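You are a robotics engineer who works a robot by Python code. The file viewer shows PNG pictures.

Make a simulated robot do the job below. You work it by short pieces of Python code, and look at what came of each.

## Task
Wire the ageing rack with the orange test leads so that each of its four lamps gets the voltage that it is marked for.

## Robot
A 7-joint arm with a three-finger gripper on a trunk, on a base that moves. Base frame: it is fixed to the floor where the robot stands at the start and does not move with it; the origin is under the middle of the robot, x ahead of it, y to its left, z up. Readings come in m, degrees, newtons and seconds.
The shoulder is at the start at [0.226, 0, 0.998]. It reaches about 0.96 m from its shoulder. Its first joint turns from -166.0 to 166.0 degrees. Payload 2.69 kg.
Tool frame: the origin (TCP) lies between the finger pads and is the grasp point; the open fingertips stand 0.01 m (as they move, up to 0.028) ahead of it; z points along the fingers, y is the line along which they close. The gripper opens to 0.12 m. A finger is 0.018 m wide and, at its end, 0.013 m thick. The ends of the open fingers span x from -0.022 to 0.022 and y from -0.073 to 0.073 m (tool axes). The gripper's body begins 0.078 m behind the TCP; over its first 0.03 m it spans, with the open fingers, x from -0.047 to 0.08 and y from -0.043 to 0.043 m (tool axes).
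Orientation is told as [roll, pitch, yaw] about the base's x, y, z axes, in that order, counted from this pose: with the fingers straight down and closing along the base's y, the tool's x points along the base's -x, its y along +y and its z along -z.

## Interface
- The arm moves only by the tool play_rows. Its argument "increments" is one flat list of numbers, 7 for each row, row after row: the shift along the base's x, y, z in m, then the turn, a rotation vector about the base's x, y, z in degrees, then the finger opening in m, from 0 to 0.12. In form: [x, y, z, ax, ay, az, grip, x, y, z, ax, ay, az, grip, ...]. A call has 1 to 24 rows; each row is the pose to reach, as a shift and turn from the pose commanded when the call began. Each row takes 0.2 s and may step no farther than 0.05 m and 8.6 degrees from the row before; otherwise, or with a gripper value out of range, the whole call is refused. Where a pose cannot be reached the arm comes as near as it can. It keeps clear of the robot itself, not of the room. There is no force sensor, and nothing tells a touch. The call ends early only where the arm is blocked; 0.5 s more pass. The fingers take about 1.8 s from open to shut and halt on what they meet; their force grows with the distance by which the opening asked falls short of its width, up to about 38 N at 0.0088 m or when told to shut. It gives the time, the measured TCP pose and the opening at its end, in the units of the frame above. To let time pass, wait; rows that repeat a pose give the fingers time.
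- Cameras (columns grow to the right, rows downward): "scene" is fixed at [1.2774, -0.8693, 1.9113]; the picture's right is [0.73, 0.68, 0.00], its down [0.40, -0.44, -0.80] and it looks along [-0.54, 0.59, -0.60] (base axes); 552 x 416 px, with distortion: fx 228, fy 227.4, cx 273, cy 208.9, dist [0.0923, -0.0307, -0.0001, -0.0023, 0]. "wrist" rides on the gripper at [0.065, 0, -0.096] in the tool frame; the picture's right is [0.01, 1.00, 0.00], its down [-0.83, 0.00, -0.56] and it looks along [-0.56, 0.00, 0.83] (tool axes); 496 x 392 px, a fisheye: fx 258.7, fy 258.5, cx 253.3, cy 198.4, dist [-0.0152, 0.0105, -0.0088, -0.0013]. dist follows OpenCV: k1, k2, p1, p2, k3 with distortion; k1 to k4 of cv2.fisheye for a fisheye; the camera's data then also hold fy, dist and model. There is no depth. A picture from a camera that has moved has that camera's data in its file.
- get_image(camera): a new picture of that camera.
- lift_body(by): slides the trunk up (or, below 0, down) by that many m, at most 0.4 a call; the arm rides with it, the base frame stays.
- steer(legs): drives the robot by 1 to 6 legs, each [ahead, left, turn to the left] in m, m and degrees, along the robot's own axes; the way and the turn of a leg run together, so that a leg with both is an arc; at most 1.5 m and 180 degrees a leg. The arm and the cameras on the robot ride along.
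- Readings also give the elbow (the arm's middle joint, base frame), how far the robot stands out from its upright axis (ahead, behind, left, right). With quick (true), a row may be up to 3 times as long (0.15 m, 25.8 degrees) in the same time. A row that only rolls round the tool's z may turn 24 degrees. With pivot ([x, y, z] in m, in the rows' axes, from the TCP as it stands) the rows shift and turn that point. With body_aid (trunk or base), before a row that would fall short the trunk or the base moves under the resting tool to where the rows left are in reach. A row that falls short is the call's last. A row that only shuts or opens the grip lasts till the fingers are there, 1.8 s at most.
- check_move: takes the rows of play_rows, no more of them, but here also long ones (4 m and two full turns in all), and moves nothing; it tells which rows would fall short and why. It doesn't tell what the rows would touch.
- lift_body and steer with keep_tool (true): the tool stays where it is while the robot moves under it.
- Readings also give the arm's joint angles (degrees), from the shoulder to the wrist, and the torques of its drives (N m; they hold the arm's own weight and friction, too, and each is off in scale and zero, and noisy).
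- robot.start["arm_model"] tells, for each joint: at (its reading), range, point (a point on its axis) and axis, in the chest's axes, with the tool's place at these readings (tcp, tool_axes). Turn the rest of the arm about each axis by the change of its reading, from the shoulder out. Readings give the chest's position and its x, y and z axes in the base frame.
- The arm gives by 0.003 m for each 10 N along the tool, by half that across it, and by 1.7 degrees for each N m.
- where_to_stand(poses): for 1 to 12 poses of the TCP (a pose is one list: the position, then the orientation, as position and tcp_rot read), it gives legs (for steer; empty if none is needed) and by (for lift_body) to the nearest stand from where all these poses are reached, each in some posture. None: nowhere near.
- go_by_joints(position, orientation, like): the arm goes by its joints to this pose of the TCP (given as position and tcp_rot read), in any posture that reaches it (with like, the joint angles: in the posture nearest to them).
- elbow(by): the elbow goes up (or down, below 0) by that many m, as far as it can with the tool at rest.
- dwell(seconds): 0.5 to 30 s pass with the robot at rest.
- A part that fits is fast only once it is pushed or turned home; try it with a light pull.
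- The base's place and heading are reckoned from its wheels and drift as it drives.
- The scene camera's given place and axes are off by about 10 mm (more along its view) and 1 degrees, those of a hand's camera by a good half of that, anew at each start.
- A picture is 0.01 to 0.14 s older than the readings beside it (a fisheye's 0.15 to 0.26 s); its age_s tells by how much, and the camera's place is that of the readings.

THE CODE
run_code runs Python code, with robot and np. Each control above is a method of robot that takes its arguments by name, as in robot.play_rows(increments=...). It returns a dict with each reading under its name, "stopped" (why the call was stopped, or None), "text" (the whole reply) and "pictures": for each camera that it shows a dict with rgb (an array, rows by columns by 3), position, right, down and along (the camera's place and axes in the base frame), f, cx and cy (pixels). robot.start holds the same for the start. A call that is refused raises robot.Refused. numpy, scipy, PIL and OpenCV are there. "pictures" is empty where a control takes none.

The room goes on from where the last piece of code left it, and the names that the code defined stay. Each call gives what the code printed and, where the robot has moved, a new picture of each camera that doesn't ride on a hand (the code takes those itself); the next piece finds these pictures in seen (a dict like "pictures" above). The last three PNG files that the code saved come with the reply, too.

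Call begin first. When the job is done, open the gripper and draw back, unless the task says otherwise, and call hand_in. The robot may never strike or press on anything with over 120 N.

Request:
begin()

```text
The code runs in /workdir/runs/start0.
t: 0.0
position: [0.478, 0.1368, 1.0008]
tcp_rot: [0.0, 0.0, 0.0]
opening: 0.1198
joint angles: [-98.1, 105.4, 53.1, 129.2, 53.5, 106.3, 138.3]
joint torques: [-0.21, 12.73, -4.66, -3.58, 0.05, 0.04, 0.0]
elbow: [0.2075, 0.3443, 1.1135]
trunk travel left (down, up): [-0.575, 0.038]
robot x, y, heading: [0.0011, 0.0006, -0.0]
stands out: [0.53, 0.306, 0.418, 0.306]
chest position: [0.1265, -0.0002, 0.9974]
chest axes: [[1.0, 0.0, 0.0], [0.0, 1.0, 0.0], [0.0, 0.0, 1.0]]
at 0 s; pictures: scene
```

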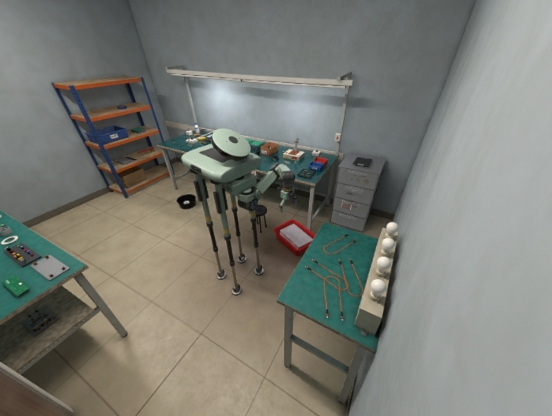

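```python
import cv2, json
from PIL import Image
print({k:v for k,v in robot.start.items() if k not in('pictures','text')})
print(robot.start['text'])
p=robot.get_image(camera='scene')
print(p.keys())
s=p['pictures']['scene']
print({k:v for k,v in s.items() if k!='rgb'})
im=Image.fromarray(s['rgb']); im.crop((260,190,420,380)).resize((960,1140),Image.BICUBIC).save('s.png')
p=robot.get_image(camera='wrist')
w=p['pictures']['wrist']
print({k:v for k,v in w.items() if k!='rgb'})
Image.fromarray(w['rgb']).resize((992,784),Image.BICUBIC).save('w.png')
```

```text
{'stopped': None, 't': 0.0, 'position': [0.478, 0.1368, 1.0008], 'tcp_rot': [0.0, 0.0, 0.0], 'opening': 0.1198, 'joint angles': [-98.1, 105.4, 53.1, 129.2, 53.5, 106.3, 138.3], 'joint torques': [-0.21, 12.73, -4.66, -3.58, 0.05, 0.04, 0.0], 'elbow': [0.2075, 0.3443, 1.1135], 'trunk travel left (down, up)': [-0.575, 0.038], 'robot x, y, heading': [0.0011, 0.0006, -0.0], 'stands out': [0.53, 0.306, 0.418, 0.306], 'chest position': [0.1265, -0.0002, 0.9974], 'chest axes': [[1.0, 0.0, 0.0], [0.0, 1.0, 0.0], [0.0, 0.0, 1.0]], 'arm_model': {'at': [-98.13, 105.44, 53.13, 129.18, 53.45, 106.26, 138.34], 'range': [[-164.0, 164.0], [-66.0, 124.0], [-147.0, 147.0], [2.0, 147.0], [-164.0, 164.0], [-115.0, 115.0], [-172.0, 172.0]], 'point': [[0.1, 0.0, 0.1], [0.1, 0.0, 0.0], [0.0853, 0.1031, 0.0288], [0.0796, 0.3419, 0.1163], [0.1767, 0.2936, 0.1687], [0.3524, 0.1374, 0.2373], [0.3524, 0.1374, 0.1673]], 'axis': [[0.0, 0.0, -1.0], [0.9899, 0.1415, 0.0], [-0.1364, 0.9542, 0.2663], [0.5639, 0.2957, -0.7711], [0.7175, -0.6377, 0.2801], [0.6643, 0.7475, 0.0002], [0.0002, 0.0, -1.0]], 'slides': [False, False, False, False, False, False, False], 'tcp': [0.3524, 0.1374, 0.0019], 'tool_axes': [[-1.0, -0.0005, -0.0002], [-0.0005, 1.0, 0.0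], [0.0002, 0.0, -1.0]]}}
t: 0.0
position: [0.478, 0.1368, 1.0008]
tcp_rot: [0.0, 0.0, 0.0]
opening: 0.1198
joint angles: [-98.1, 105.4, 53.1, 129.2, 53.5, 106.3, 138.3]
joint torques: [-0.21, 12.73, -4.66, -3.58, 0.05, 0.04, 0.0]
elbow: [0.2075, 0.3443, 1.1135]
trunk travel left (down, up): [-0.575, 0.038]
robot x, y, heading: [0.0011, 0.0006, -0.0]
stands out: [0.53, 0.306, 0.418, 0.306]
chest position: [0.1265, -0.0002, 0.9974]
chest axes: [[1.0, 0.0, 0.0], [0.0, 1.0, 0.0], [0.0, 0.0, 1.0]]
dict_keys(['stopped', 'text', 'taken', 'pictures'])
{'position': array([ 1.2774, -0.8693,  1.9113]), 'right': array([0.7349, 0.6781, 0.    ]), 'down': array([ 0.404 , -0.4378, -0.8032]), 'along': array([-0.5447,  0.5903, -0.5957]), 'f': 228.0, 'cx': 273.0, 'cy': 208.9, 'fy': 227.4, 'dist': array([ 0.0923, -0.0307, -0.0001, -0.0023,  0.    ]), 'model': 'radial', 'age_s': 0.064}
{'position': array([0.415 , 0.1361, 1.0953]), 'right': array([-5.7e-03,  1.0e+00, -2.0e-04]), 'down': array([0.8312, 0.0048, 0.556 ]), 'along': array([ 0.556 ,  0.003 , -0.8312]), 'f': 258.7, 'cx': 253.3, 'cy': 198.4, 'fy': 258.5, 'dist': array([-0.0152,  0.0105, -0.0088, -0.0013]), 'model': 'fisheye', 'age_s': 0.188}
at 0 s; pictures: s.png, w.png
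```

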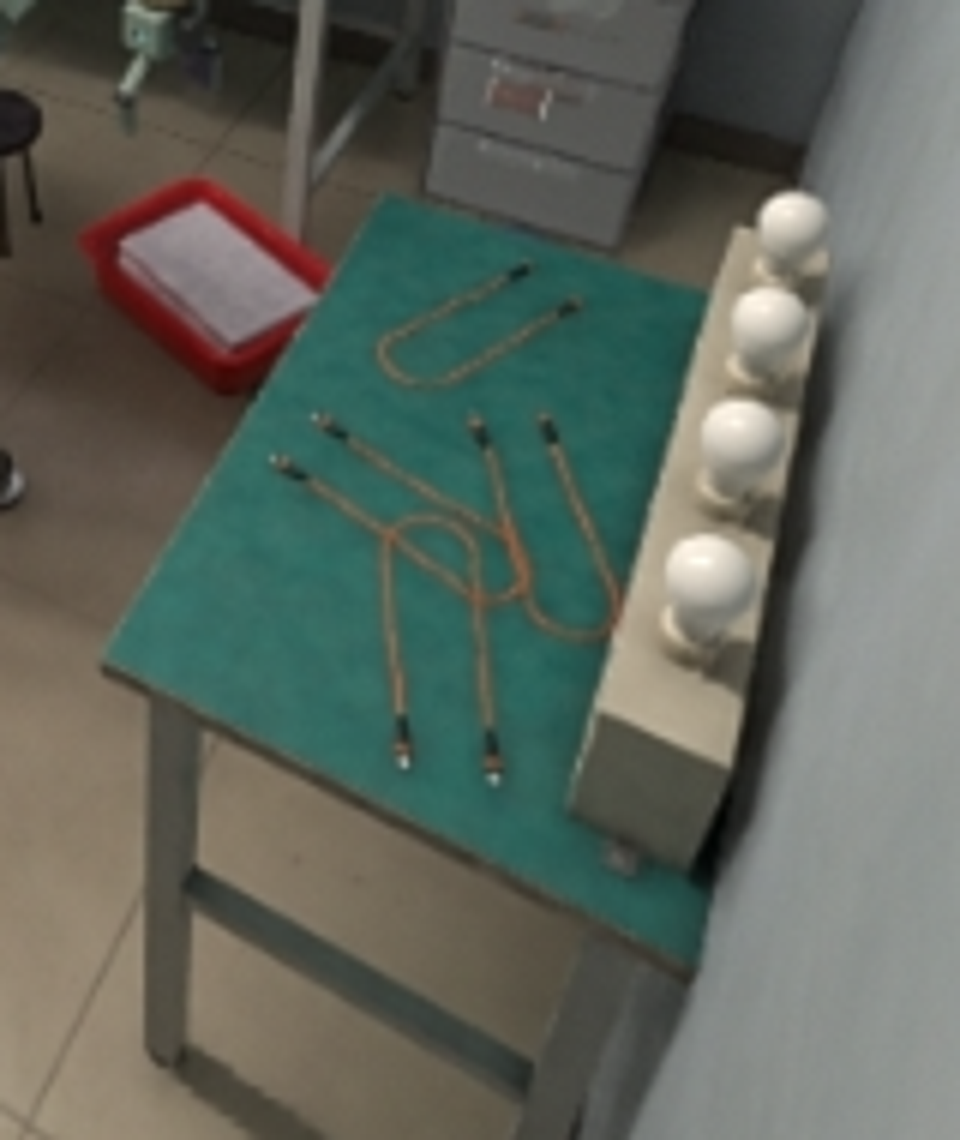

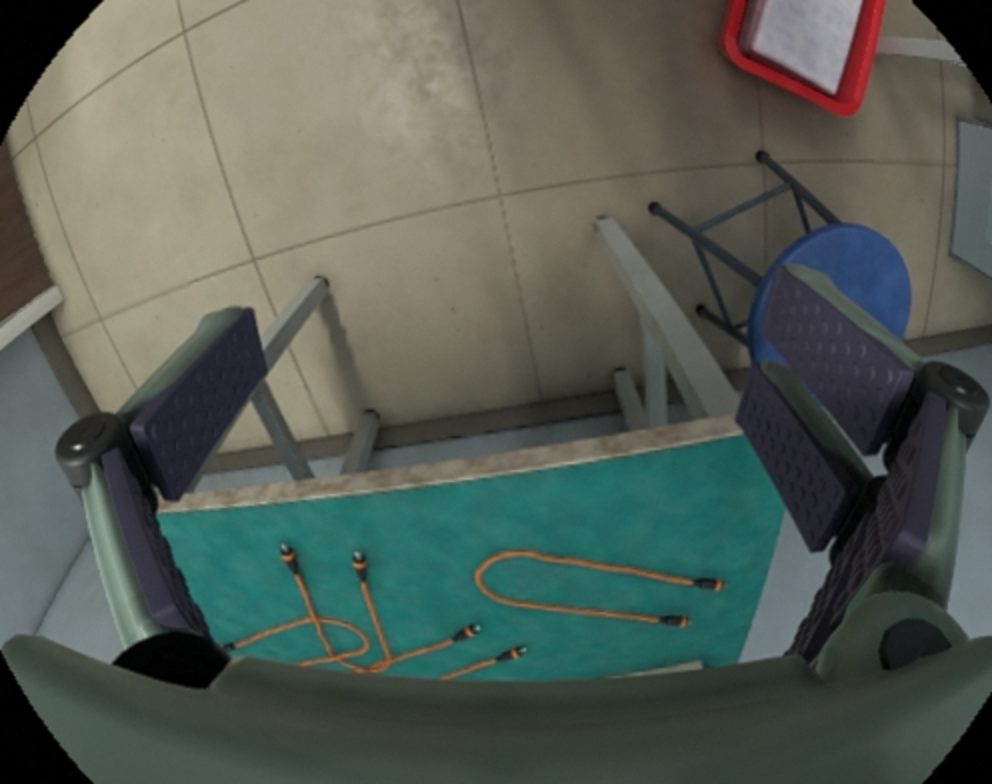

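```python
from scipy.spatial.transform import Rotation as Rot
def cam_R(c): return np.stack([c['right'],c['down'],c['along']],1)
def ray(c,uv):
    K=np.array([[c['f'],0,c['cx']],[0,c['fy'],c['cy']],[0,0,1.]])
    uv=np.array(uv,float).reshape(-1,1,2)
    if c['model']=='fisheye':
        x=(uv[:,0,0]-c['cx'])/c['f']; y=(uv[:,0,1]-c['cy'])/c['fy']
        td=np.hypot(x,y); th=td.copy(); k=c['dist']
        for i in range(20):
            th=td/(1+k[0]*th**2+k[1]*th**4+k[2]*th**6+k[3]*th**8)
        s=np.sin(th)/np.maximum(td,1e-9)
        d=np.stack([x*s,y*s,np.cos(th)],1)
    else:
        n=cv2.undistortPoints(uv,K,np.array(c['dist'],float))[:,0]
        d=np.c_[n,np.ones(len(n))]; d/=np.linalg.norm(d,axis=1)[:,None]
    d=d@cam_R(c).T
    return d[0] if len(d)==1 else d
def proj(c,P):
    P=np.array(P,float).reshape(-1,3); q=(P-c['position'])@cam_R(c); k=c['dist']
    if c['model']=='fisheye':
        r=np.hypot(q[:,0],q[:,1]); th=np.arctan2(r,q[:,2])
        td=th*(1+k[0]*th**2+k[1]*th**4+k[2]*th**6+k[3]*th**8)
        s=td/np.maximum(r,1e-12)
        uv=np.stack([c['cx']+c['f']*q[:,0]*s,c['cy']+c['fy']*q[:,1]*s],1)
    else:
        K=np.array([[c['f'],0,c['cx']],[0,c['fy'],c['cy']],[0,0,1.]])
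        uv=cv2.projectPoints(q,np.zeros(3),np.zeros(3),K,np.array(k,float))[0][:,0]
    return uv[0] if len(uv)==1 else uv
def onz(c,uv,z):
    d=ray(c,uv); return c['position']+d*((z-c['position'][2])/d[...,2])[...,None]
def tri(obs):
    A=np.zeros((3,3));b=np.zeros(3)
    for c,uv in obs:
        d=ray(c,uv);M=np.eye(3)-np.outer(d,d);A+=M;b+=M@c['position']
    P=np.linalg.solve(A,b)
    return P,[np.round(proj(c,P)-np.array(uv),1) for c,uv in obs]
np.set_printoptions(precision=4,suppress=True)
S=lambda x,y:(260+x/6,190+y/6)
print(tri([(s,S(385,195)),(w,(741/2,432/2))]))
print(tri([(s,S(520,270)),(w,(712/2,584/2))]))
print(tri([(s,S(570,308)),(w,(675/2,622/2))]))
print(tri([(s,S(290,467)),(w,(289/2,557/2))]))
print(tri([(s,S(330,427)),(w,(360/2,567/2))]))
for z in (0.7,0.75):
  for q in [(385,195),(104,665),(695,975),(570,810),(690,870)]:
    print(z,q,onz(s,S(*q),z))
```

```text
(array([0.662 , 0.3438, 0.7962]), [array([-1.8,  1.8]), array([8.9, 6.9])])
(array([0.8513, 0.3564, 0.7983]), [array([-0.1,  0.1]), array([0.4, 0.4])])
(array([0.9233, 0.3335, 0.8001]), [array([-0.3,  0.3]), array([0.9, 0.7])])
(array([ 0.8175, -0.072 ,  0.7981]), [array([-1.8,  0.5]), array([4.1, 3.6])])
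(array([0.8205, 0.0007, 0.7984]), [array([-1.1,  0.5]), array([2.9, 2.5])])
0.7 (385, 195) [0.6069 0.4782 0.7   ]
0.7 (104, 665) [ 0.7887 -0.3025  0.7   ]
0.7 (695, 975) [ 1.3001 -0.1769  0.7   ]
0.7 (570, 810) [ 1.1722 -0.1256  0.7   ]
0.7 (690, 870) [ 1.2659 -0.1026  0.7   ]
0.75 (385, 195) [0.6346 0.4225 0.75  ]
0.75 (104, 665) [ 0.8089 -0.3259  0.75  ]
0.75 (695, 975) [ 1.2992 -0.2055  0.75  ]
0.75 (570, 810) [ 1.1765 -0.1563  0.75  ]
0.75 (690, 870) [ 1.2664 -0.1342  0.75  ]
at 0 s; pictures: none, as the robot has not moved
```

```python
R0=np.diag([-1.,1,-1])
def rpy2R(r): return Rot.from_euler('xyz',r,degrees=True).as_matrix()@R0
def R2rpy(R): return Rot.from_matrix(R@R0.T).as_euler('xyz',degrees=True)
class St: pass
st=St(); st.p=np.array(robot.start['position']); st.R=rpy2R(robot.start['tcp_rot']); st.g=0.12; st.last=robot.start
def meas(): return np.array(st.last['position']),rpy2R(st.last['tcp_rot'])
def resync(r):
    st.last=r; st.p,st.R=meas()
def brief(r):
    print('t',r['t'],'pos',r['position'],'rot',r['tcp_rot'],'open',r['opening'],'stop',r['stopped'],'q',r['joint angles'])
def mkrows(p,R,g,step,astep,p0=None,R0_=None):
    dp=np.array(p)-st.p; rv=Rot.from_matrix(R@st.R.T).as_rotvec(degrees=True)
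    n=int(max(1,np.ceil(np.linalg.norm(dp)/step),np.ceil(np.linalg.norm(rv)/astep)))
    return dp,rv,n
def move(p=None,R=None,g=None,step=0.03,astep=6,verbose=True,**kw):
    p=st.p.copy() if p is None else np.array(p,float); R=st.R.copy() if R is None else R; g=st.g if g is None else g
    while True:
        dp,rv,n=mkrows(p,R,g,step,astep)
        m=min(n,24); rows=[]
        for i in range(1,m+1): rows+=list(dp*i/n)+list(rv*i/n)+[g]
        r=robot.play_rows(increments=[float(x) for x in rows],**kw)
        st.last=r; st.g=g
        st.p=st.p+dp*m/n; st.R=Rot.from_rotvec(rv*m/n,degrees=True).as_matrix()@st.R
        if r['stopped']:
            print('STOPPED',r['text']); st.p,st.R=meas(); break
        if m==n: break
    if verbose: brief(r)
    return r
def check(p,R):
    dp=np.array(p)-st.p; rv=Rot.from_matrix(R@st.R.T).as_rotvec(degrees=True)
    return robot.check_move(increments=[float(x) for x in list(dp)+list(rv)+[st.g]])['text']
shots={}
def snap(name=None,flip=False,scale=2,save=True):
    c=robot.get_image(camera='wrist')['pictures']['wrist']; c['tcp']=meas(); c['cmd']=(st.p.copy(),st.R.copy())
    if name:
        shots[name]=c
        if save:
            im=Image.fromarray(c['rgb']).resize((496*scale,392*scale),Image.BICUBIC)
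            if flip: im=im.rotate(180)
            im.save(name+'.png')
    return c
def crop(c,box,scale,name):
    im=Image.fromarray(c['rgb']).crop(box); im.resize((im.width*scale,im.height*scale),Image.BICUBIC).save(name+'.png')
print(check([0.75,0.08,1.0],rpy2R([0,-35,14])))
move([0.75,0.08,1.0],rpy2R([0,-35,14]))
c=snap('a1',flip=True)
```

```text
every row is in reach
t 2.5 pos [0.7507, 0.0792, 0.9997] rot [0.1, -34.8, 13.8] open 0.1198 stop None q [-70.0, 110.5, 71.5, 115.8, 94.9, 81.5, 114.9]
at 2 s; pictures: scene, a1.png
```

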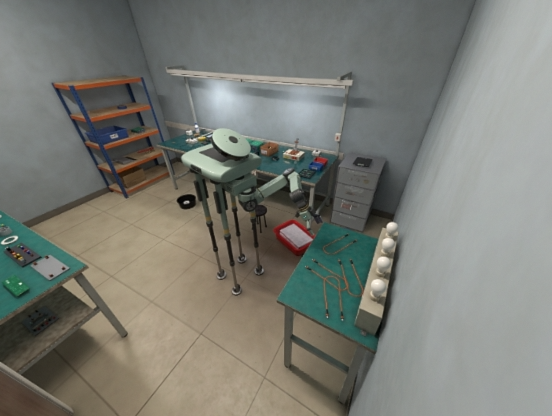

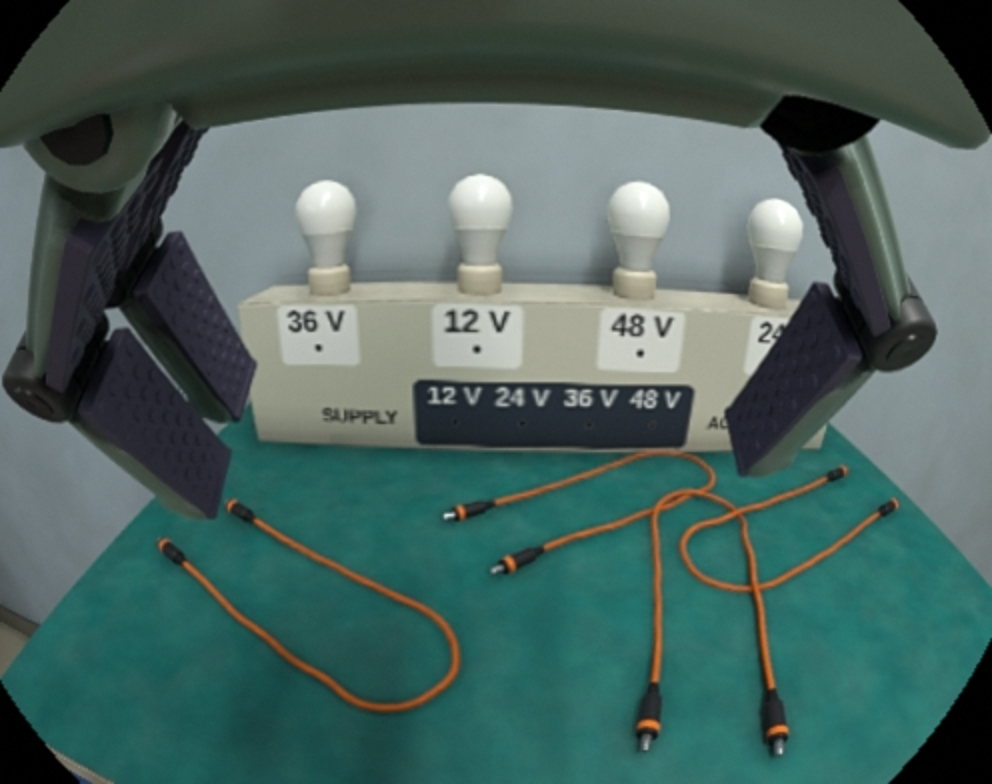

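```python
move([0.80,-0.08,1.0],rpy2R([0,-35,14]))
c=snap('a2',flip=True)
move([0.76,0.22,1.0],rpy2R([0,-35,14]))
c=snap('a3',flip=True)
```

```text
t 4.2 pos [0.8015, -0.0784, 0.9999] rot [0.2, -34.9, 13.7] open 0.1198 stop None q [-42.1, 109.8, 75.5, 104.1, 101.4, 91.6, 102.9]
t 6.7 pos [0.7588, 0.2202, 0.9989] rot [-0.1, -35.0, 13.8] open 0.1198 stop None q [-79.2, 98.8, 67.2, 107.1, 98.6, 83.5, 136.6]
at 7 s; pictures: scene, a2.png, a3.png
```

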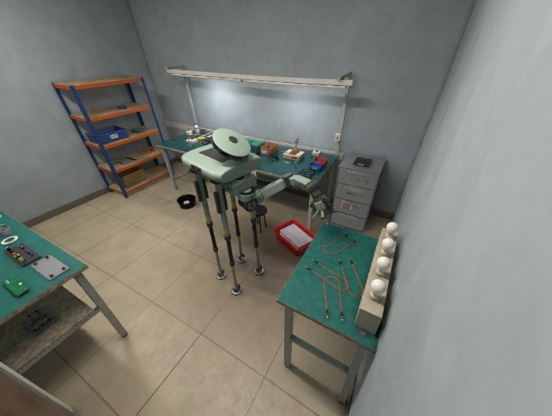

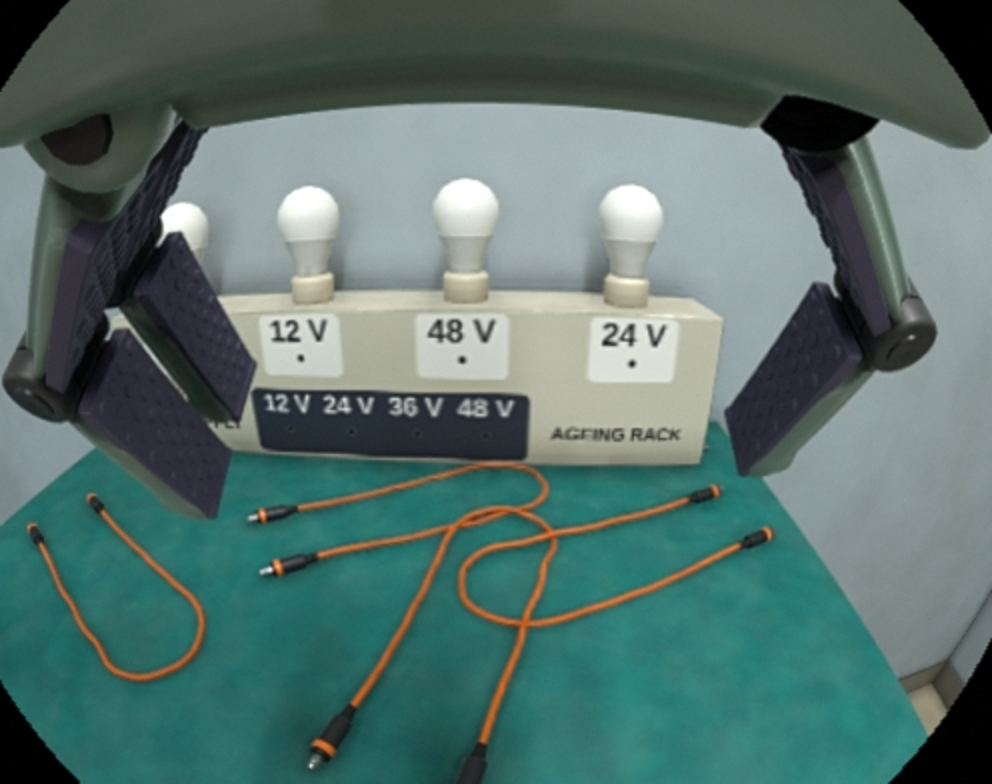

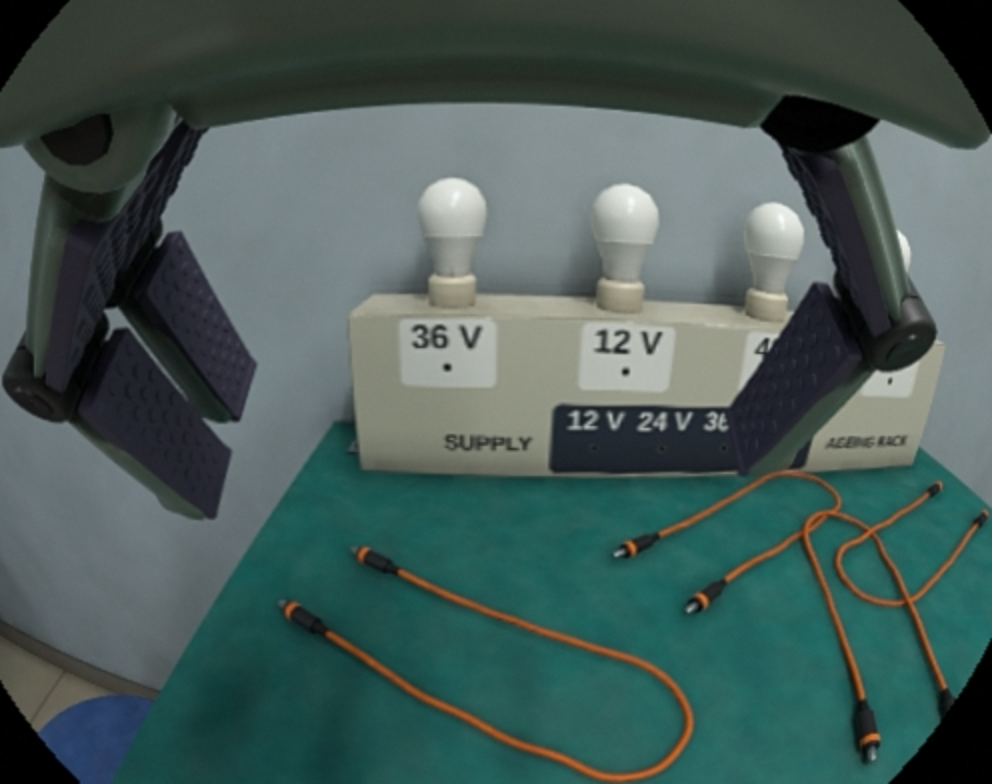

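```python
F=lambda x,y:((992-x)/2-0.5,(784-y)/2-0.5)   # flipped 2x picture -> raw pixel
obs={'L36':{'a1':(319,348),'a3':(447,367)},
'L12':{'a1':(477,349),'a2':(301,358),'a3':(625,372)},
'L48':{'a1':(640,353),'a2':(462,360)},
'L24':{'a2':(632,364),'a3':(890,381)},
'S12':{'a1':(455,422),'a2':(290,429),'a3':(594,447)},
'S24':{'a1':(522,423),'a2':(352,431),'a3':(661,448)},
'S36':{'a1':(589,424),'a2':(417,433),'a3':(724,448)},
'S48':{'a1':(652,425),'a2':(485,435)},
'A1':{'a1':(165,544),'a2':(33,528),'a3':(291,609)},
'A2':{'a1':(234,506),'a2':(92,498),'a3':(364,554)},
'B1':{'a1':(461,513),'a2':(264,515),'a3':(630,549)},
'B2':{'a1':(510,564),'a2':(278,568),'a3':(701,600)},
'C1':{'a1':(648,726),'a2':(323,748),'a3':(868,740)},
'D1':{'a1':(843,471),'a2':(715,491),'a3':(938,487)},
'D2':{'a1':(894,505),'a2':(767,534),'a3':(985,515)},
'TL':{'a1':(240,305),'a3':(349,315)},
'BL':{'a1':(259,441),'a3':(361,468)},
'TR':{'a2':(722,319),'a3':(943,345)},
'BR':{'a2':(701,463),'a3':(914,464)},
}
P0={}
for k,o in obs.items():
    P,e=tri([(shots[n],F(*uv)) for n,uv in o.items()]); P0[k]=P; print(k,P,e)
d=P0['L36']-P0['L24']; print(np.degrees(np.arctan2(-d[0],d[1])),np.linalg.norm(d))
```

```text
L36 [1.0837 0.3374 0.8859] [array([ 0. , -1.2]), array([-0.1,  1.3])]
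L12 [1.0895 0.1739 0.8941] [array([ 2.4, -1.3]), array([-1. , -0.1]), array([-1.5,  1.5])]
L48 [1.1051 0.0191 0.8999] [array([-0.1, -0.6]), array([0.1, 0.6])]
L24 [ 1.1526 -0.1291  0.8909] [array([-0. , -0.7]), array([0. , 0.6])]
S12 [1.0828 0.1949 0.8199] [array([ 2.3, -1.1]), array([-1. ,  0.3]), array([-1.4,  0.8])]
S24 [1.099  0.1307 0.8184] [array([ 2.1, -1.3]), array([-0.9,  0. ]), array([-1.3,  1.3])]
S36 [1.1103 0.0654 0.8191] [array([ 2.2, -1.3]), array([-1. , -0.1]), array([-1.3,  1.5])]
S48 [ 1.1078 -0.0008  0.8279] [array([-0. , -0.5]), array([0. , 0.5])]
A1 [0.8486 0.3724 0.7934] [array([ 2.5, -0.8]), array([-0.8, -0.2]), array([-2. ,  1.4])]
A2 [0.9195 0.3499 0.7936] [array([ 2.7, -0.6]), array([-0.9, -0.4]), array([-2. ,  1.3])]
B1 [0.9745 0.1574 0.7922] [array([ 2.7, -1.1]), array([-1.1, -0.4]), array([-1.7,  1.6])]
B2 [0.9204 0.1059 0.7934] [array([ 3.4, -1.3]), array([-1.5,  0.3]), array([-2.1,  1.1])]
C1 [0.7997 0.0054 0.7919] [array([ 4. , -2.5]), array([-1.8,  0.5]), array([-2.3,  1.9])]
D1 [ 1.1114 -0.2218  0.7893] [array([ 1.2, -1.4]), array([-0.5, -0.3]), array([-0.6,  1.5])]
D2 [ 1.0468 -0.2601  0.7903] [array([ 1.1, -0.9]), array([-0.6,  0.1]), array([-0.5,  0.8])]
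TL [1.0735 0.4304 0.933 ] [array([-0., -1.]), array([0. , 1.1])]
BL [1.0691 0.4307 0.7712] [array([ 0. , -0.8]), array([-0. ,  0.9])]
TR [ 1.1757 -0.2136  0.9355] [array([-0., -1.]), array([-0. ,  0.8])]
BR [ 1.1686 -0.2148  0.786 ] [array([-0. , -0.7]), array([0. , 0.6])]
8.39551598711398 0.4716357204701994
at 7 s; pictures: none, as the robot has not moved
```

```python
r=robot.dwell(seconds=1.0); st.last=r; print(r['text'])
c=snap('a3b',save=False)
for n in ['a1','a2','a3','a3b']:
    c=shots[n]; p,R=c['tcp']; print(n,c['position'],c['age_s'],R.T@(c['position']-p),(R.T@cam_R(c)).ravel())
g1=cv2.cvtColor(shots['a3']['rgb'],cv2.COLOR_RGB2GRAY).astype(np.float32); g2=cv2.cvtColor(shots['a3b']['rgb'],cv2.COLOR_RGB2GRAY).astype(np.float32)
print(cv2.phaseCorrelate(g1[150:260,150:320],g2[150:260,150:320]))
```

```text
t: 7.7
position: [0.7596, 0.2208, 0.9997]
tcp_rot: [0.2, -35.0, 13.8]
opening: 0.1198
joint angles: [-79.1, 98.9, 67.3, 107.2, 98.7, 83.5, 136.4]
joint torques: [-0.23, 17.98, -6.79, -1.48, 0.67, -0.91, 0.02]
elbow: [0.3272, 0.3381, 1.0662]
trunk travel left (down, up): [-0.575, 0.038]
robot x, y, heading: [0.0011, 0.0006, -0.0]
stands out: [0.789, 0.306, 0.408, 0.306]
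chest position: [0.1256, -0.0008, 0.9981]
chest axes: [[1.0, 0.0, 0.0], [0.0, 1.0, 0.0], [0.0, 0.0, 1.0]]
a1 [0.6466 0.0509 1.0397] 0.181 [ 0.0657 -0.0025 -0.0944] [ 0.0046 -0.8311 -0.556   0.9999  0.0033  0.0034 -0.0011 -0.5561  0.8312]
a2 [ 0.6953 -0.1048  1.0409] 0.203 [ 0.0663 -0.0002 -0.0962] [ 0.0065 -0.8309 -0.5563  1.      0.0043  0.0053 -0.0021 -0.5563  0.8309]
a3 [0.6554 0.1959 1.0401] 0.213 [ 0.0634  0.0009 -0.0947] [ 0.0043 -0.8323 -0.5544  1.      0.003   0.0033 -0.0011 -0.5543  0.8323]
a3b [0.6548 0.1948 1.0389] 0.211 [ 0.066   0.0001 -0.094 ] [ 0.0043 -0.8317 -0.5552  1.      0.0046  0.0007  0.002  -0.5551  0.8316]
((-4.6834094268455, -0.011953538314962486), 0.7893921514793678)
at 8 s; pictures: scene
```

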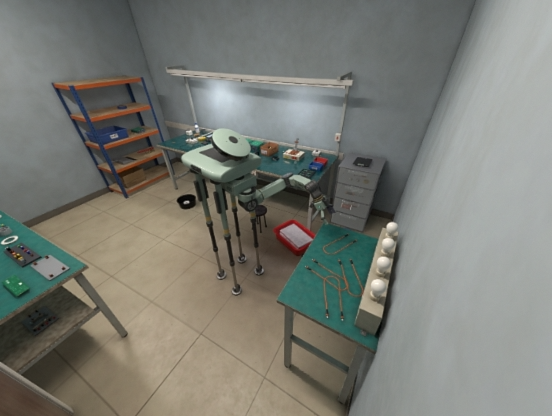

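```python
_snap=snap
def snap(name=None,flip=False,scale=2,save=True,wait=0.8):
    if wait: st.last=robot.dwell(seconds=wait)
    return _snap(name,flip,scale,save)
move([0.58,0.0,1.03],rpy2R([0,-20,0]))
r=robot.steer(legs=[[0.25,-0.06,9.5]])
print(r['text']); resync(r)
c=snap('b0',flip=True); print(st.last['text'])
```

```text
t 10.2 pos [0.582, 0.0011, 1.03] rot [0.1, -19.9, -0.1] open 0.1198 stop None q [-72.8, 109.3, 50.9, 128.9, 68.0, 96.9, 115.0]
t: 12.3
position: [0.829, 0.0543, 1.0297]
tcp_rot: [-0.1, -19.9, 9.0]
opening: 0.1198
joint angles: [-72.8, 109.1, 50.9, 128.9, 67.9, 96.9, 115.2]
joint torques: [-0.19, 12.03, -4.58, -3.96, 0.56, -0.31, 0.01]
elbow: [0.5494, 0.3245, 1.1346]
trunk travel left (down, up): [-0.574, 0.04]
robot x, y, heading: [0.2554, -0.042, 9.1]
stands out: [0.605, 0.306, 0.375, 0.306]
chest position: [0.38, -0.0203, 0.9965]
chest axes: [[0.9872, 0.1594, -0.0003], [-0.1594, 0.9872, 0.0001], [0.0003, -0.0001, 1.0]]
t: 13.1
position: [0.8294, 0.0544, 1.0299]
tcp_rot: [-0.1, -19.9, 9.1]
opening: 0.1198
joint angles: [-72.8, 109.1, 50.9, 128.9, 67.9, 96.9, 115.2]
joint torques: [-0.07, 12.14, -4.8, -3.98, 0.5, -0.27, 0.01]
elbow: [0.5494, 0.3245, 1.1346]
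trunk travel left (down, up): [-0.574, 0.04]
robot x, y, heading: [0.2557, -0.0416, 9.3]
stands out: [0.605, 0.306, 0.375, 0.306]
chest position: [0.3804, -0.0203, 0.9966]
chest axes: [[0.9872, 0.1596, 0.0], [-0.1596, 0.9872, 0.0], [0.0, 0.0, 1.0]]
at 13 s; pictures: scene, b0.png
```

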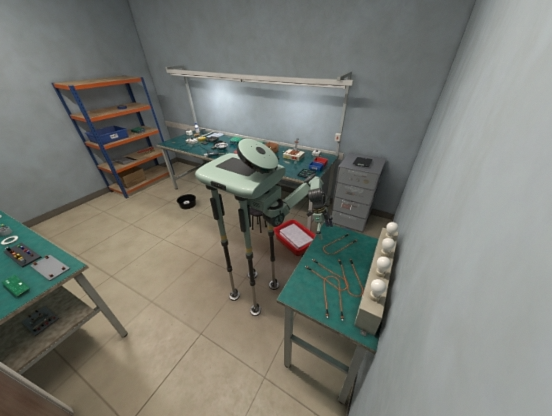

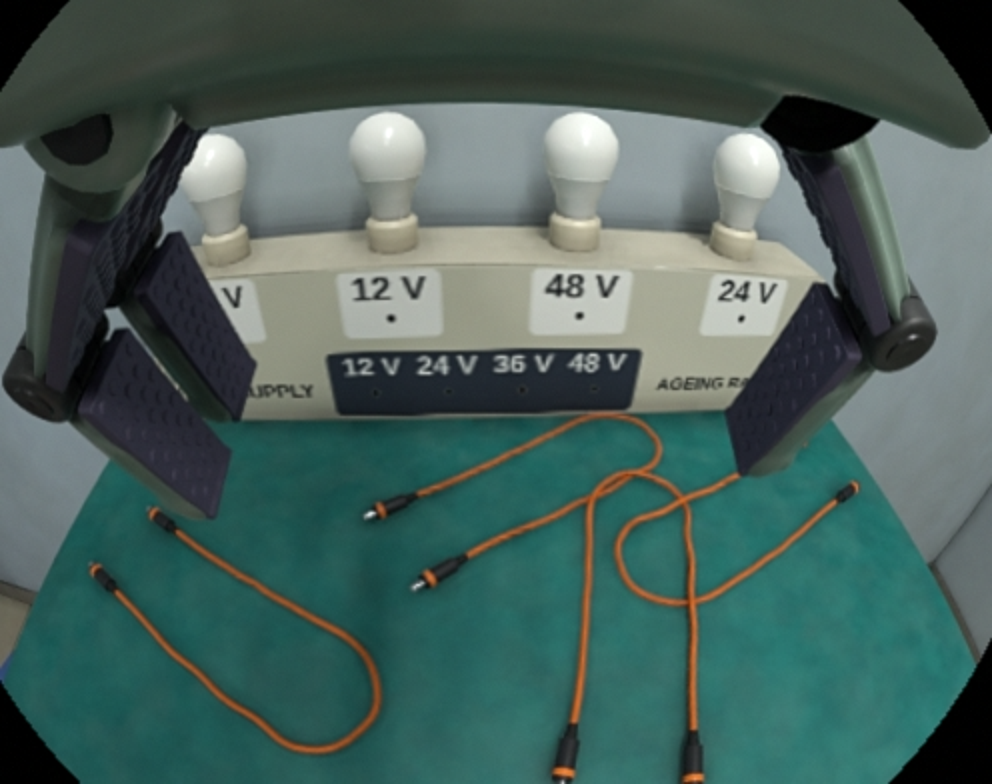

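```python
TH=9.5; O=np.array([1.12,0.10,0.])
def Rz(a): return Rot.from_euler('z',a,degrees=True).as_matrix()
def W(u,v,z): return O+Rz(TH)@np.array([u,v,z])
def Wi(P): return (np.array(P)-O)@Rz(TH)
def RW(r,p,y): return rpy2R([r,p,y+TH])
poses=[(-0.20,0.0,0.95,0,-25,0),(-0.16,0.12,0.93,0,-25,0),(-0.18,0.2,0.95,0,-25,-25),(-0.18,0.05,0.95,15,-25,10),
(-0.12,0.0,0.90,0,-20,0),(-0.16,-0.12,0.93,0,-25,0),(-0.18,-0.2,0.95,0,-25,25),(-0.18,-0.05,0.95,-15,-25,-10),(-0.2,0,1.0,0,-8,0),(-0.2,0,0.93,0,-40,0)]
for i,q in enumerate(poses):
    print(i,check(W(*q[:3]),RW(*q[3:])))
for i,q in enumerate(poses):
    move(W(*q[:3]),RW(*q[3:]),verbose=False)
    c=snap('c%d'%i,save=False); print(i,np.round((c['tcp'][0]-st.p)*1000,1),np.round(Rot.from_matrix(c['tcp'][1]@st.R.T).as_rotvec(degrees=True),2),st.last['joint angles'],st.last['chest position'])
def sheet(names,fn,cols=3):
    rows=(len(names)+cols-1)//cols
    im=Image.new('RGB',(496*cols,392*rows))
    for i,n in enumerate(names): im.paste(Image.fromarray(shots[n]['rgb']).rotate(180),(496*(i%cols),392*(i//cols)))
    im.save(fn)
sheet(['c%d'%i for i in range(6)],'sh1.png'); sheet(['c%d'%i for i in range(6,10)],'sh2.png',2)
```

```text
0 every row is in reach
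1 every row is in reach
2 would fall short: row 1 (row 1: joint 7 at its end (1 is at the shoulder); short by 0.018 m and 2.0 degrees; another posture of the arm reaches the last pose; with body_aid the robot looks for a place from which the rows are in reach)
3 every row is in reach
4 every row is in reach
5 every row is in reach
6 every row is in reach
7 every row is in reach
8 every row is in reach
9 every row is in reach
0 [-1.4  1.7 -0.8] [ 0.02 -0.1   0.3 ] [-66.9, 104.7, 68.4, 126.7, 87.8, 86.7, 116.0] [0.3803, -0.0203, 0.9966]
1 [ 0.4  0.4 -0.2] [-0.   0.   0.2] [-76.9, 98.4, 71.9, 117.7, 91.1, 83.6, 136.4] [0.3803, -0.0203, 0.9966]
2 [ 2.6 -9.5 -1.2] [-0.11 -0.08  3.26] [-79.9, 84.8, 59.0, 109.9, 87.8, 96.1, 172.3] [0.3806, -0.0197, 0.9888]
3 [ 4.5 -8.3 -2.1] [ 0.32 -0.84  3.1 ] [-58.1, 110.3, 74.9, 119.3, 93.5, 101.7, 102.3] [0.3805, -0.0197, 0.9888]
4 [  3.6 -10.3  -3.7] [ 0.3  -0.04  3.2 ] [-54.2, 99.6, 77.2, 110.5, 94.4, 89.0, 119.2] [0.3806, -0.0197, 0.9888]
5 [ 1.1 -8.1 -2.4] [0.09 0.02 3.34] [-41.9, 105.7, 75.8, 116.0, 94.3, 91.0, 100.6] [0.3806, -0.0197, 0.9888]
6 [ 2.9 -9.3 -2.1] [-0.06  0.08  3.4 ] [-22.7, 112.4, 80.8, 104.9, 89.2, 101.9, 69.8] [0.3805, -0.0197, 0.9885]
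7 [  3.7 -10.   -1.5] [0.17 0.6  3.38] [-59.3, 91.8, 63.6, 120.1, 86.0, 85.7, 127.2] [0.3809, -0.0198, 0.9871]
8 [ 2.7 -9.8 -3.4] [ 0.85 -0.24  3.31] [-56.3, 108.9, 66.3, 107.7, 71.7, 102.1, 119.4] [0.3807, -0.0191, 0.9891]
9 [ 3.1 -9.8 -3.3] [-0.74  0.16  3.12] [-68.5, 101.9, 71.1, 138.0, 106.4, 82.8, 103.1] [0.3806, -0.0191, 0.9891]
at 37 s; pictures: scene, sh1.png, sh2.png
```

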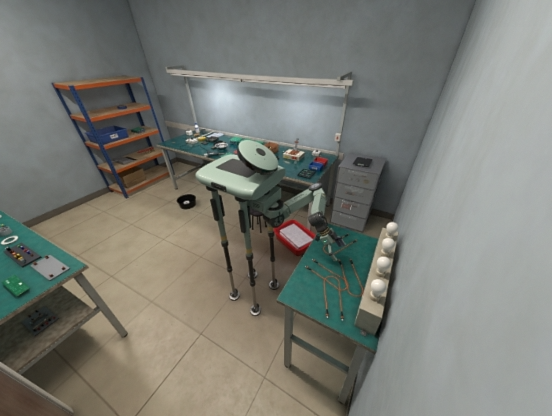

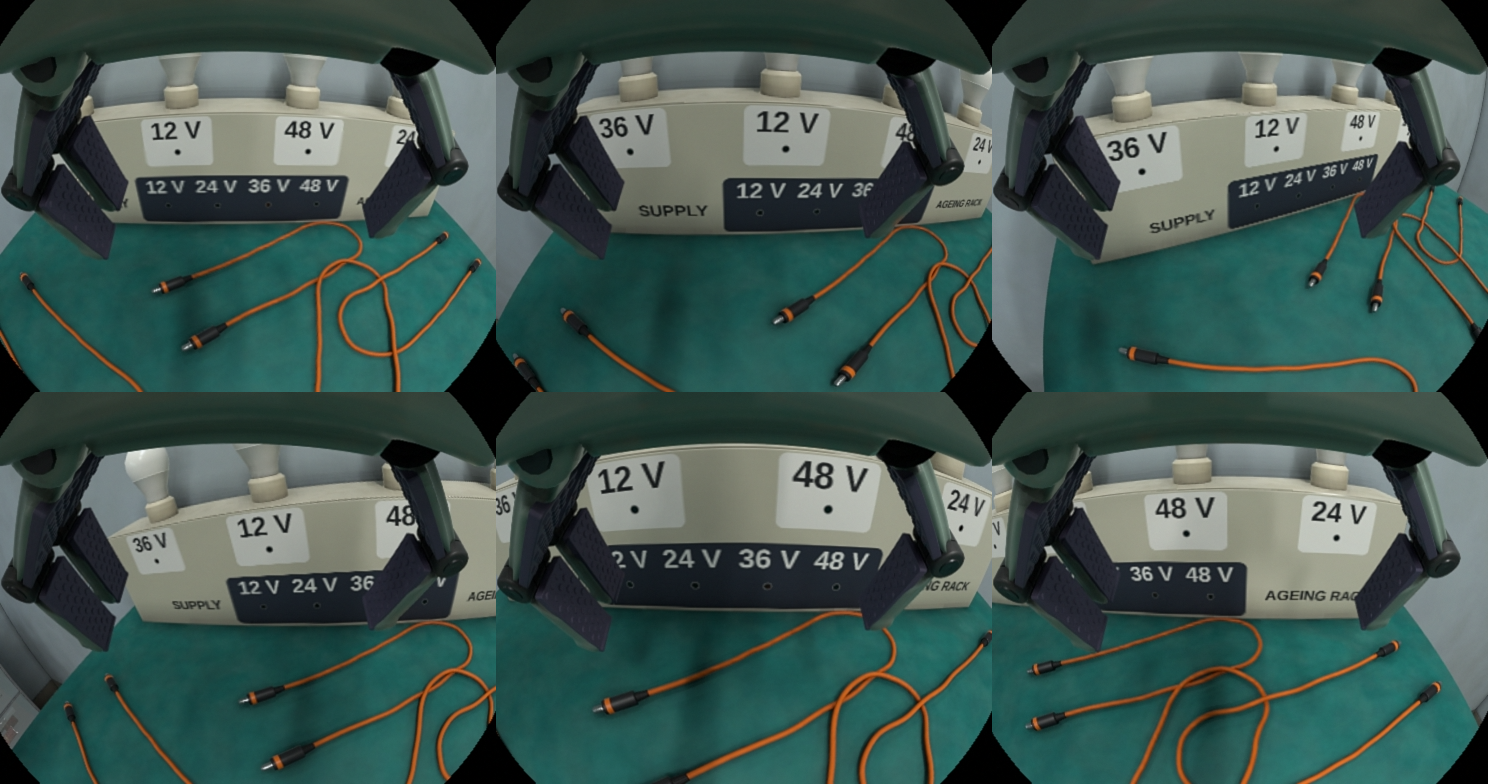

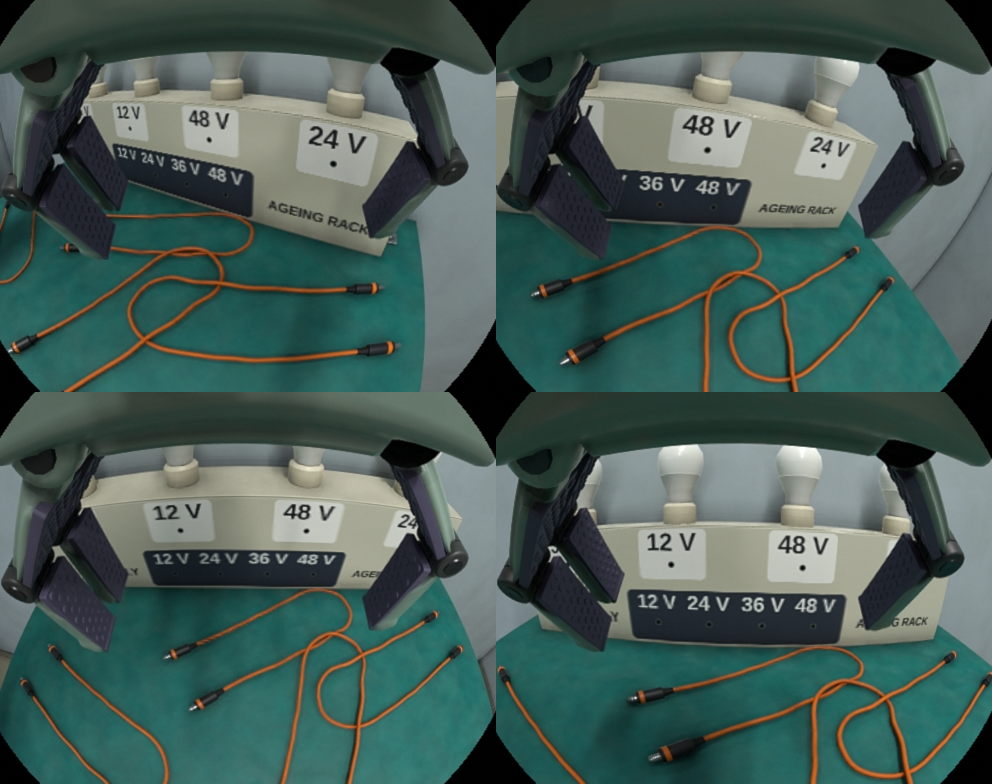

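```python
offs=[(shots['c%d'%i]['tcp'][0]-shots['c%d'%i]['cmd'][0]) for i in range(2,10)]
roffs=[Rot.from_matrix(shots['c%d'%i]['tcp'][1]@shots['c%d'%i]['cmd'][1].T).as_rotvec(degrees=True) for i in range(2,10)]
print(np.mean(offs,0),np.std(offs,0),np.mean(roffs,0))
st.p=st.p+np.mean(offs,0)
# the offset is constant in tool axes
ro=np.mean([shots['c%d'%i]['cmd'][1].T@r for i,r in zip(range(2,10),roffs)],0); print(ro)
st.R=st.R@Rot.from_rotvec(ro,degrees=True).as_matrix()
_move=move
def move(p=None,R=None,g=None,verbose=True,**kw):
    r=_move(p,R,g,verbose=verbose,**kw)
    mp,mR=meas(); e=np.linalg.norm(mp-st.p); a=np.linalg.norm(Rot.from_matrix(mR@st.R.T).as_rotvec(degrees=True))
    if 'short' in r['text'] or e>0.006 or a>1.5:
        print('DEVIATION',(mp-st.p)*1000,a,'\n',r['text'])
    return r
def fcrop(c,box,scale,name):
    im=Image.fromarray(c['rgb']).rotate(180).crop(box); im=im.resize((im.width*scale,im.height*scale),Image.BICUBIC); im.save(name+'.png')
fcrop(shots['c4'],(110,90,390,230),5,'z1')
fcrop(shots['c1'],(250,280,400,392),8,'z2')
```

```text
[ 0.003  -0.0094 -0.0025] [0.0009 0.0007 0.0009] [ 0.103  -0.0425  3.2654]
[-1.4034 -0.0661 -2.9971]
at 37 s; pictures: z1.png, z2.png
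```

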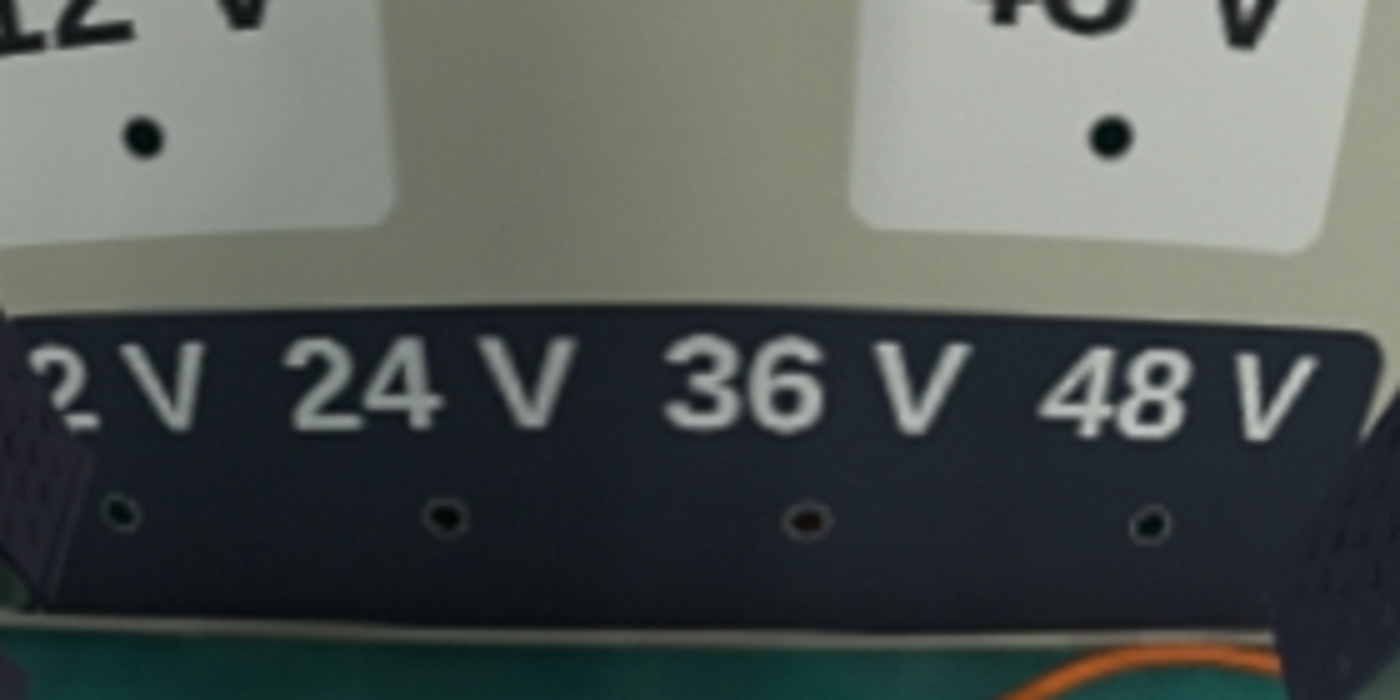

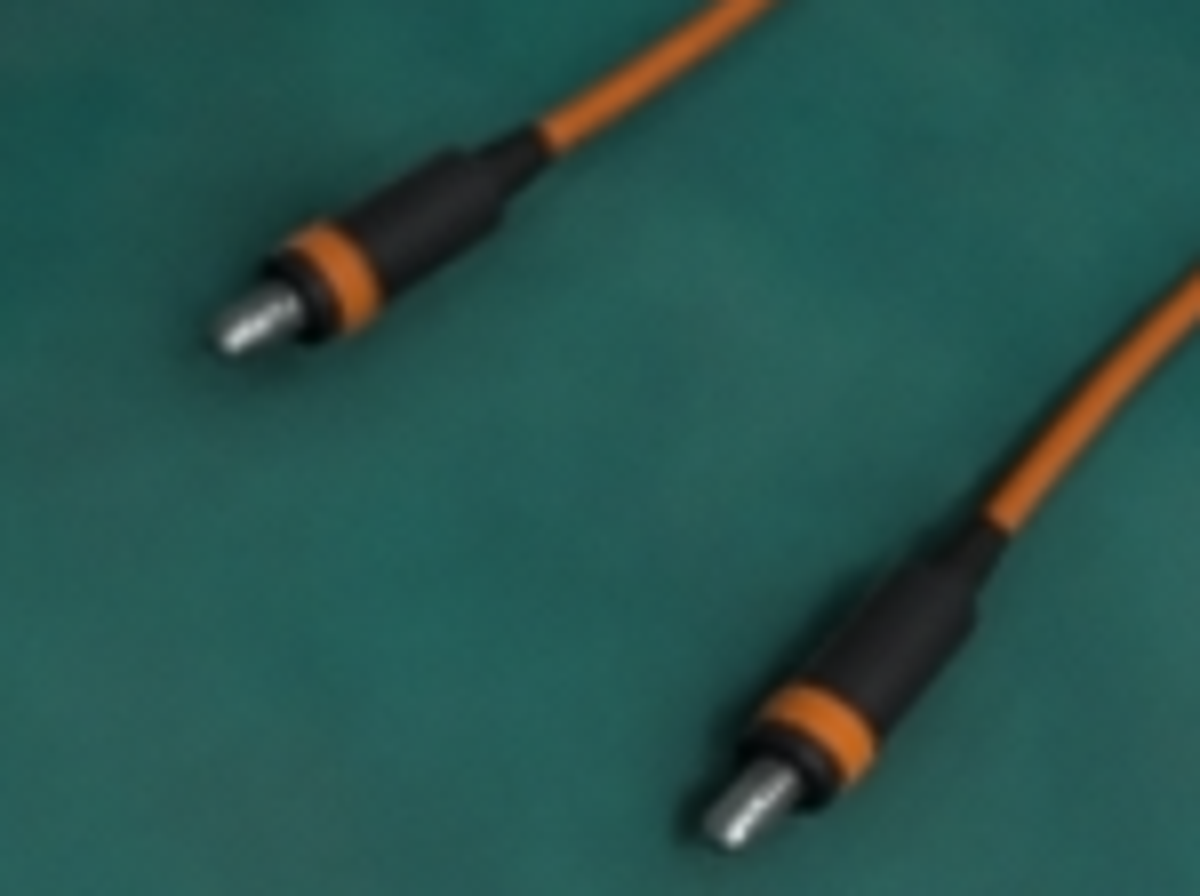

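```python
from scipy.optimize import least_squares
from scipy.ndimage import map_coordinates, gaussian_filter
U=lambda x,y:(495-x,391-y)  # flipped 1x -> raw
names=['b0']+['c%d'%i for i in range(10)]
seed={'b0':{'L12':(195,159),'L48':(289,158),'L24':(370,159)},
'c0':{'L12':(177,152),'L48':(307,152)},
'c1':{'L36':(134,151),'L12':(289,148),'L24':(483,161)},
'c2':{'L36':(150,171),'L12':(284,149),'L48':(368,138)},
'c3':{'L36':(156,169),'L12':(269,157)},
'c4':{'L12':(138,117),'L48':(332,117),'L24':(464,136)},
'c5':{'L48':(194,141),'L24':(344,146)},
'c6':{'L12':(129,128),'L48':(209,140),'L24':(333,163)},
'c7':{'L48':(211,149),'L24':(327,165)},
'c8':{'L12':(180,138),'L48':(309,138)},
'c9':{'L12':(175,172),'L48':(306,175)}}
def gray(c): return cv2.cvtColor(c['rgb'],cv2.COLOR_RGB2GRAY).astype(np.float32)
def blob(c,uv,r=7):
    g=gray(c); x,y=uv
    for it in range(3):
        xi,yi=int(round(x)),int(round(y)); p=g[yi-r:yi+r+1,xi-r:xi+r+1]
        bg=np.percentile(p,70); wt=np.clip((bg-p)/(bg-p.min())-0.2,0,None)
        Y,X=np.mgrid[-r:r+1,-r:r+1]; wt=wt*(X**2+Y**2<=r*r); x=xi+(wt*X).sum()/wt.sum(); y=yi+(wt*Y).sum()/wt.sum()
    return np.array([x,y])
OBS=[]
for n,d in seed.items():
    for k,uv in d.items(): OBS.append((n,k,blob(shots[n],U(*uv),6)))
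Pl={}
for k in ['L36','L12','L48','L24']:
    Pl[k],e=tri([(shots[n],uv) for n,kk,uv in OBS if kk==k]); print(k,Pl[k],Wi(Pl[k]),np.array(e).tolist())
```

```text
L36 [1.0513 0.3213 0.8973] [-0.0312  0.2296  0.8973] [[0.3, 0.2], [-0.2, -0.7], [-0.1, 0.4]]
L12 [1.0815 0.1707 0.8982] [-0.0263  0.0761  0.8982] [[0.8, 0.0], [-0.8, 0.1], [1.8, 1.5], [0.0, 0.5], [0.6, 1.2], [-3.6, -2.8], [1.3, -0.1], [-0.5, -1.0], [-0.6, 0.4]]
L48 [1.1125 0.0219 0.8982] [-0.0203 -0.0758  0.8982] [[1.2, 0.5], [0.1, 0.7], [0.8, 0.9], [-0.3, -2.6], [-2.4, -0.8], [1.7, 0.2], [-2.2, -0.7], [1.2, -0.7], [-0.8, 1.2]]
L24 [ 1.1413 -0.1276  0.8987] [-0.0166 -0.2279  0.8987] [[0.6, 0.5], [1.1, 1.7], [0.3, -1.9], [-2.1, -0.8], [2.0, 0.2], [-1.9, -0.4]]
at 37 s; pictures: none, as the robot has not moved
```

```python
Rn=np.mean([shots[n]['tcp'][1].T@cam_R(shots[n]) for n in names],0); u_,_,v_=np.linalg.svd(Rn); Rn=u_@v_
tn=np.mean([shots[n]['tcp'][1].T@(shots[n]['position']-shots[n]['tcp'][0]) for n in names],0); print(tn,Rn)
def tcp_of(c):
    # mean of the two readings (picture's own and the dwell's)
    R2=cam_R(c)@Rn.T; u_,_,v_=np.linalg.svd(R2+c['tcp'][1]); R=u_@v_
    p2=c['position']-R@tn
    return (p2+c['tcp'][0])/2,R
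HE=[tn.copy(),Rn.copy()]
def camat(c,p,R,he=None):
    he=he or HE; d=dict(c); d['position']=p+R@he[0]; Rc=R@he[1]; d['right'],d['down'],d['along']=Rc.T; d['T']=(p,R); return d
def cal(c): return camat(c,*tcp_of(c))
def BA(OBS,names,Pinit,sp=0.0006,sa=0.12,spx=0.25):
    keys=sorted(set(k for n,k,uv in OBS)); base={n:tcp_of(shots[n]) for n in names}
    by={n:([keys.index(k) for nn,k,uv in OBS if nn==n],np.array([uv for nn,k,uv in OBS if nn==n])) for n in names}
    def unpack(x):
        he=[tn+x[:3],Rn@Rot.from_rotvec(x[3:6]).as_matrix()]; D=x[6:6+6*len(names)].reshape(-1,6); P=x[6+6*len(names):].reshape(-1,3)
        cams={n:camat(shots[n],base[n][0]+D[i,:3],Rot.from_rotvec(D[i,3:]).as_matrix()@base[n][1],he) for i,n in enumerate(names)}
        return he,D,P,cams
    def res(x):
        he,D,P,cams=unpack(x); r=[x[:3]/0.006,x[3:6]/np.radians(0.7),(D[:,:3]/sp).ravel(),(D[:,3:]/np.radians(sa)).ravel()]
        for n in names:
            if len(by[n][0]): r.append(((proj(cams[n],P[by[n][0]])-by[n][1])/spx).ravel())
        return np.concatenate(r)
    x0=np.r_[np.zeros(6+6*len(names)),np.concatenate([Pinit[k] for k in keys])]
    s=least_squares(res,x0,loss='soft_l1',f_scale=2,x_scale=0.001)
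    he,D,P,cams=unpack(s.x); cov=np.linalg.inv(s.jac.T@s.jac)
    print('he',s.x[:3]*1000,np.degrees(s.x[3:6]),'sd',np.sqrt(np.diag(cov))[:3]*1000,np.degrees(np.sqrt(np.diag(cov))[3:6]))
    print('px rms',np.sqrt(np.mean(s.fun[6+6*len(names):]**2))*spx,'pose rms',D[:,:3].std(0)*1000,np.degrees(D[:,3:].std(0)))
    return he,dict(zip(keys,P)),cams,D
he,Pl,cams,D=BA(OBS,names,Pl)
for k in Pl: print(k,Pl[k])
```

```text
[ 0.0651 -0.0011 -0.0946] [[ 0.0045 -0.8309 -0.5565]
 [ 1.      0.0037  0.0024]
 [ 0.0001 -0.5565  0.8309]]
he [-11.6924  -0.4909   0.5164] [-0.2366  0.4772 -0.5235] sd [1.9181 2.1137 1.5724] [0.165  0.1761 0.1739]
px rms 0.04122968535396247 pose rms [0.1579 0.1861 0.2301] [0.0178 0.0336 0.0248]
L12 [1.0858 0.1732 0.906 ]
L24 [ 1.1499 -0.1199  0.9058]
L36 [1.0543 0.3196 0.9059]
L48 [1.1178 0.0267 0.9059]
at 37 s; pictures: none, as the robot has not moved
```

```python
HE[:]=he
d=Pl['L36']-Pl['L24']; TH=np.degrees(np.arctan2(-d[0],d[1])); O=np.mean([Pl[k] for k in Pl],0); O[2]=0; print(TH,O)
def ortho_face(c,v0=0.34,v1=-0.34,z0=0.96,z1=0.78,res=0.0005,u=0):
    v=np.arange(v0,v1,-res); z=np.arange(z0,z1,-res); V,Z=np.meshgrid(v,z)
    P=O+np.stack([0*V+u,V,Z],-1).reshape(-1,3)@Rz(TH).T
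    uv=proj(c,P).reshape(V.shape+(2,)).astype(np.float32)
    return cv2.remap(c['rgb'],uv[...,0],uv[...,1],cv2.INTER_CUBIC)
Image.fromarray(np.vstack([ortho_face(cams[n]) for n in ['c1','c4','c5','c9']])).save('of.png')
```

```text
12.278487132461402 [1.102  0.0999 0.    ]
at 37 s; pictures: of.png
```

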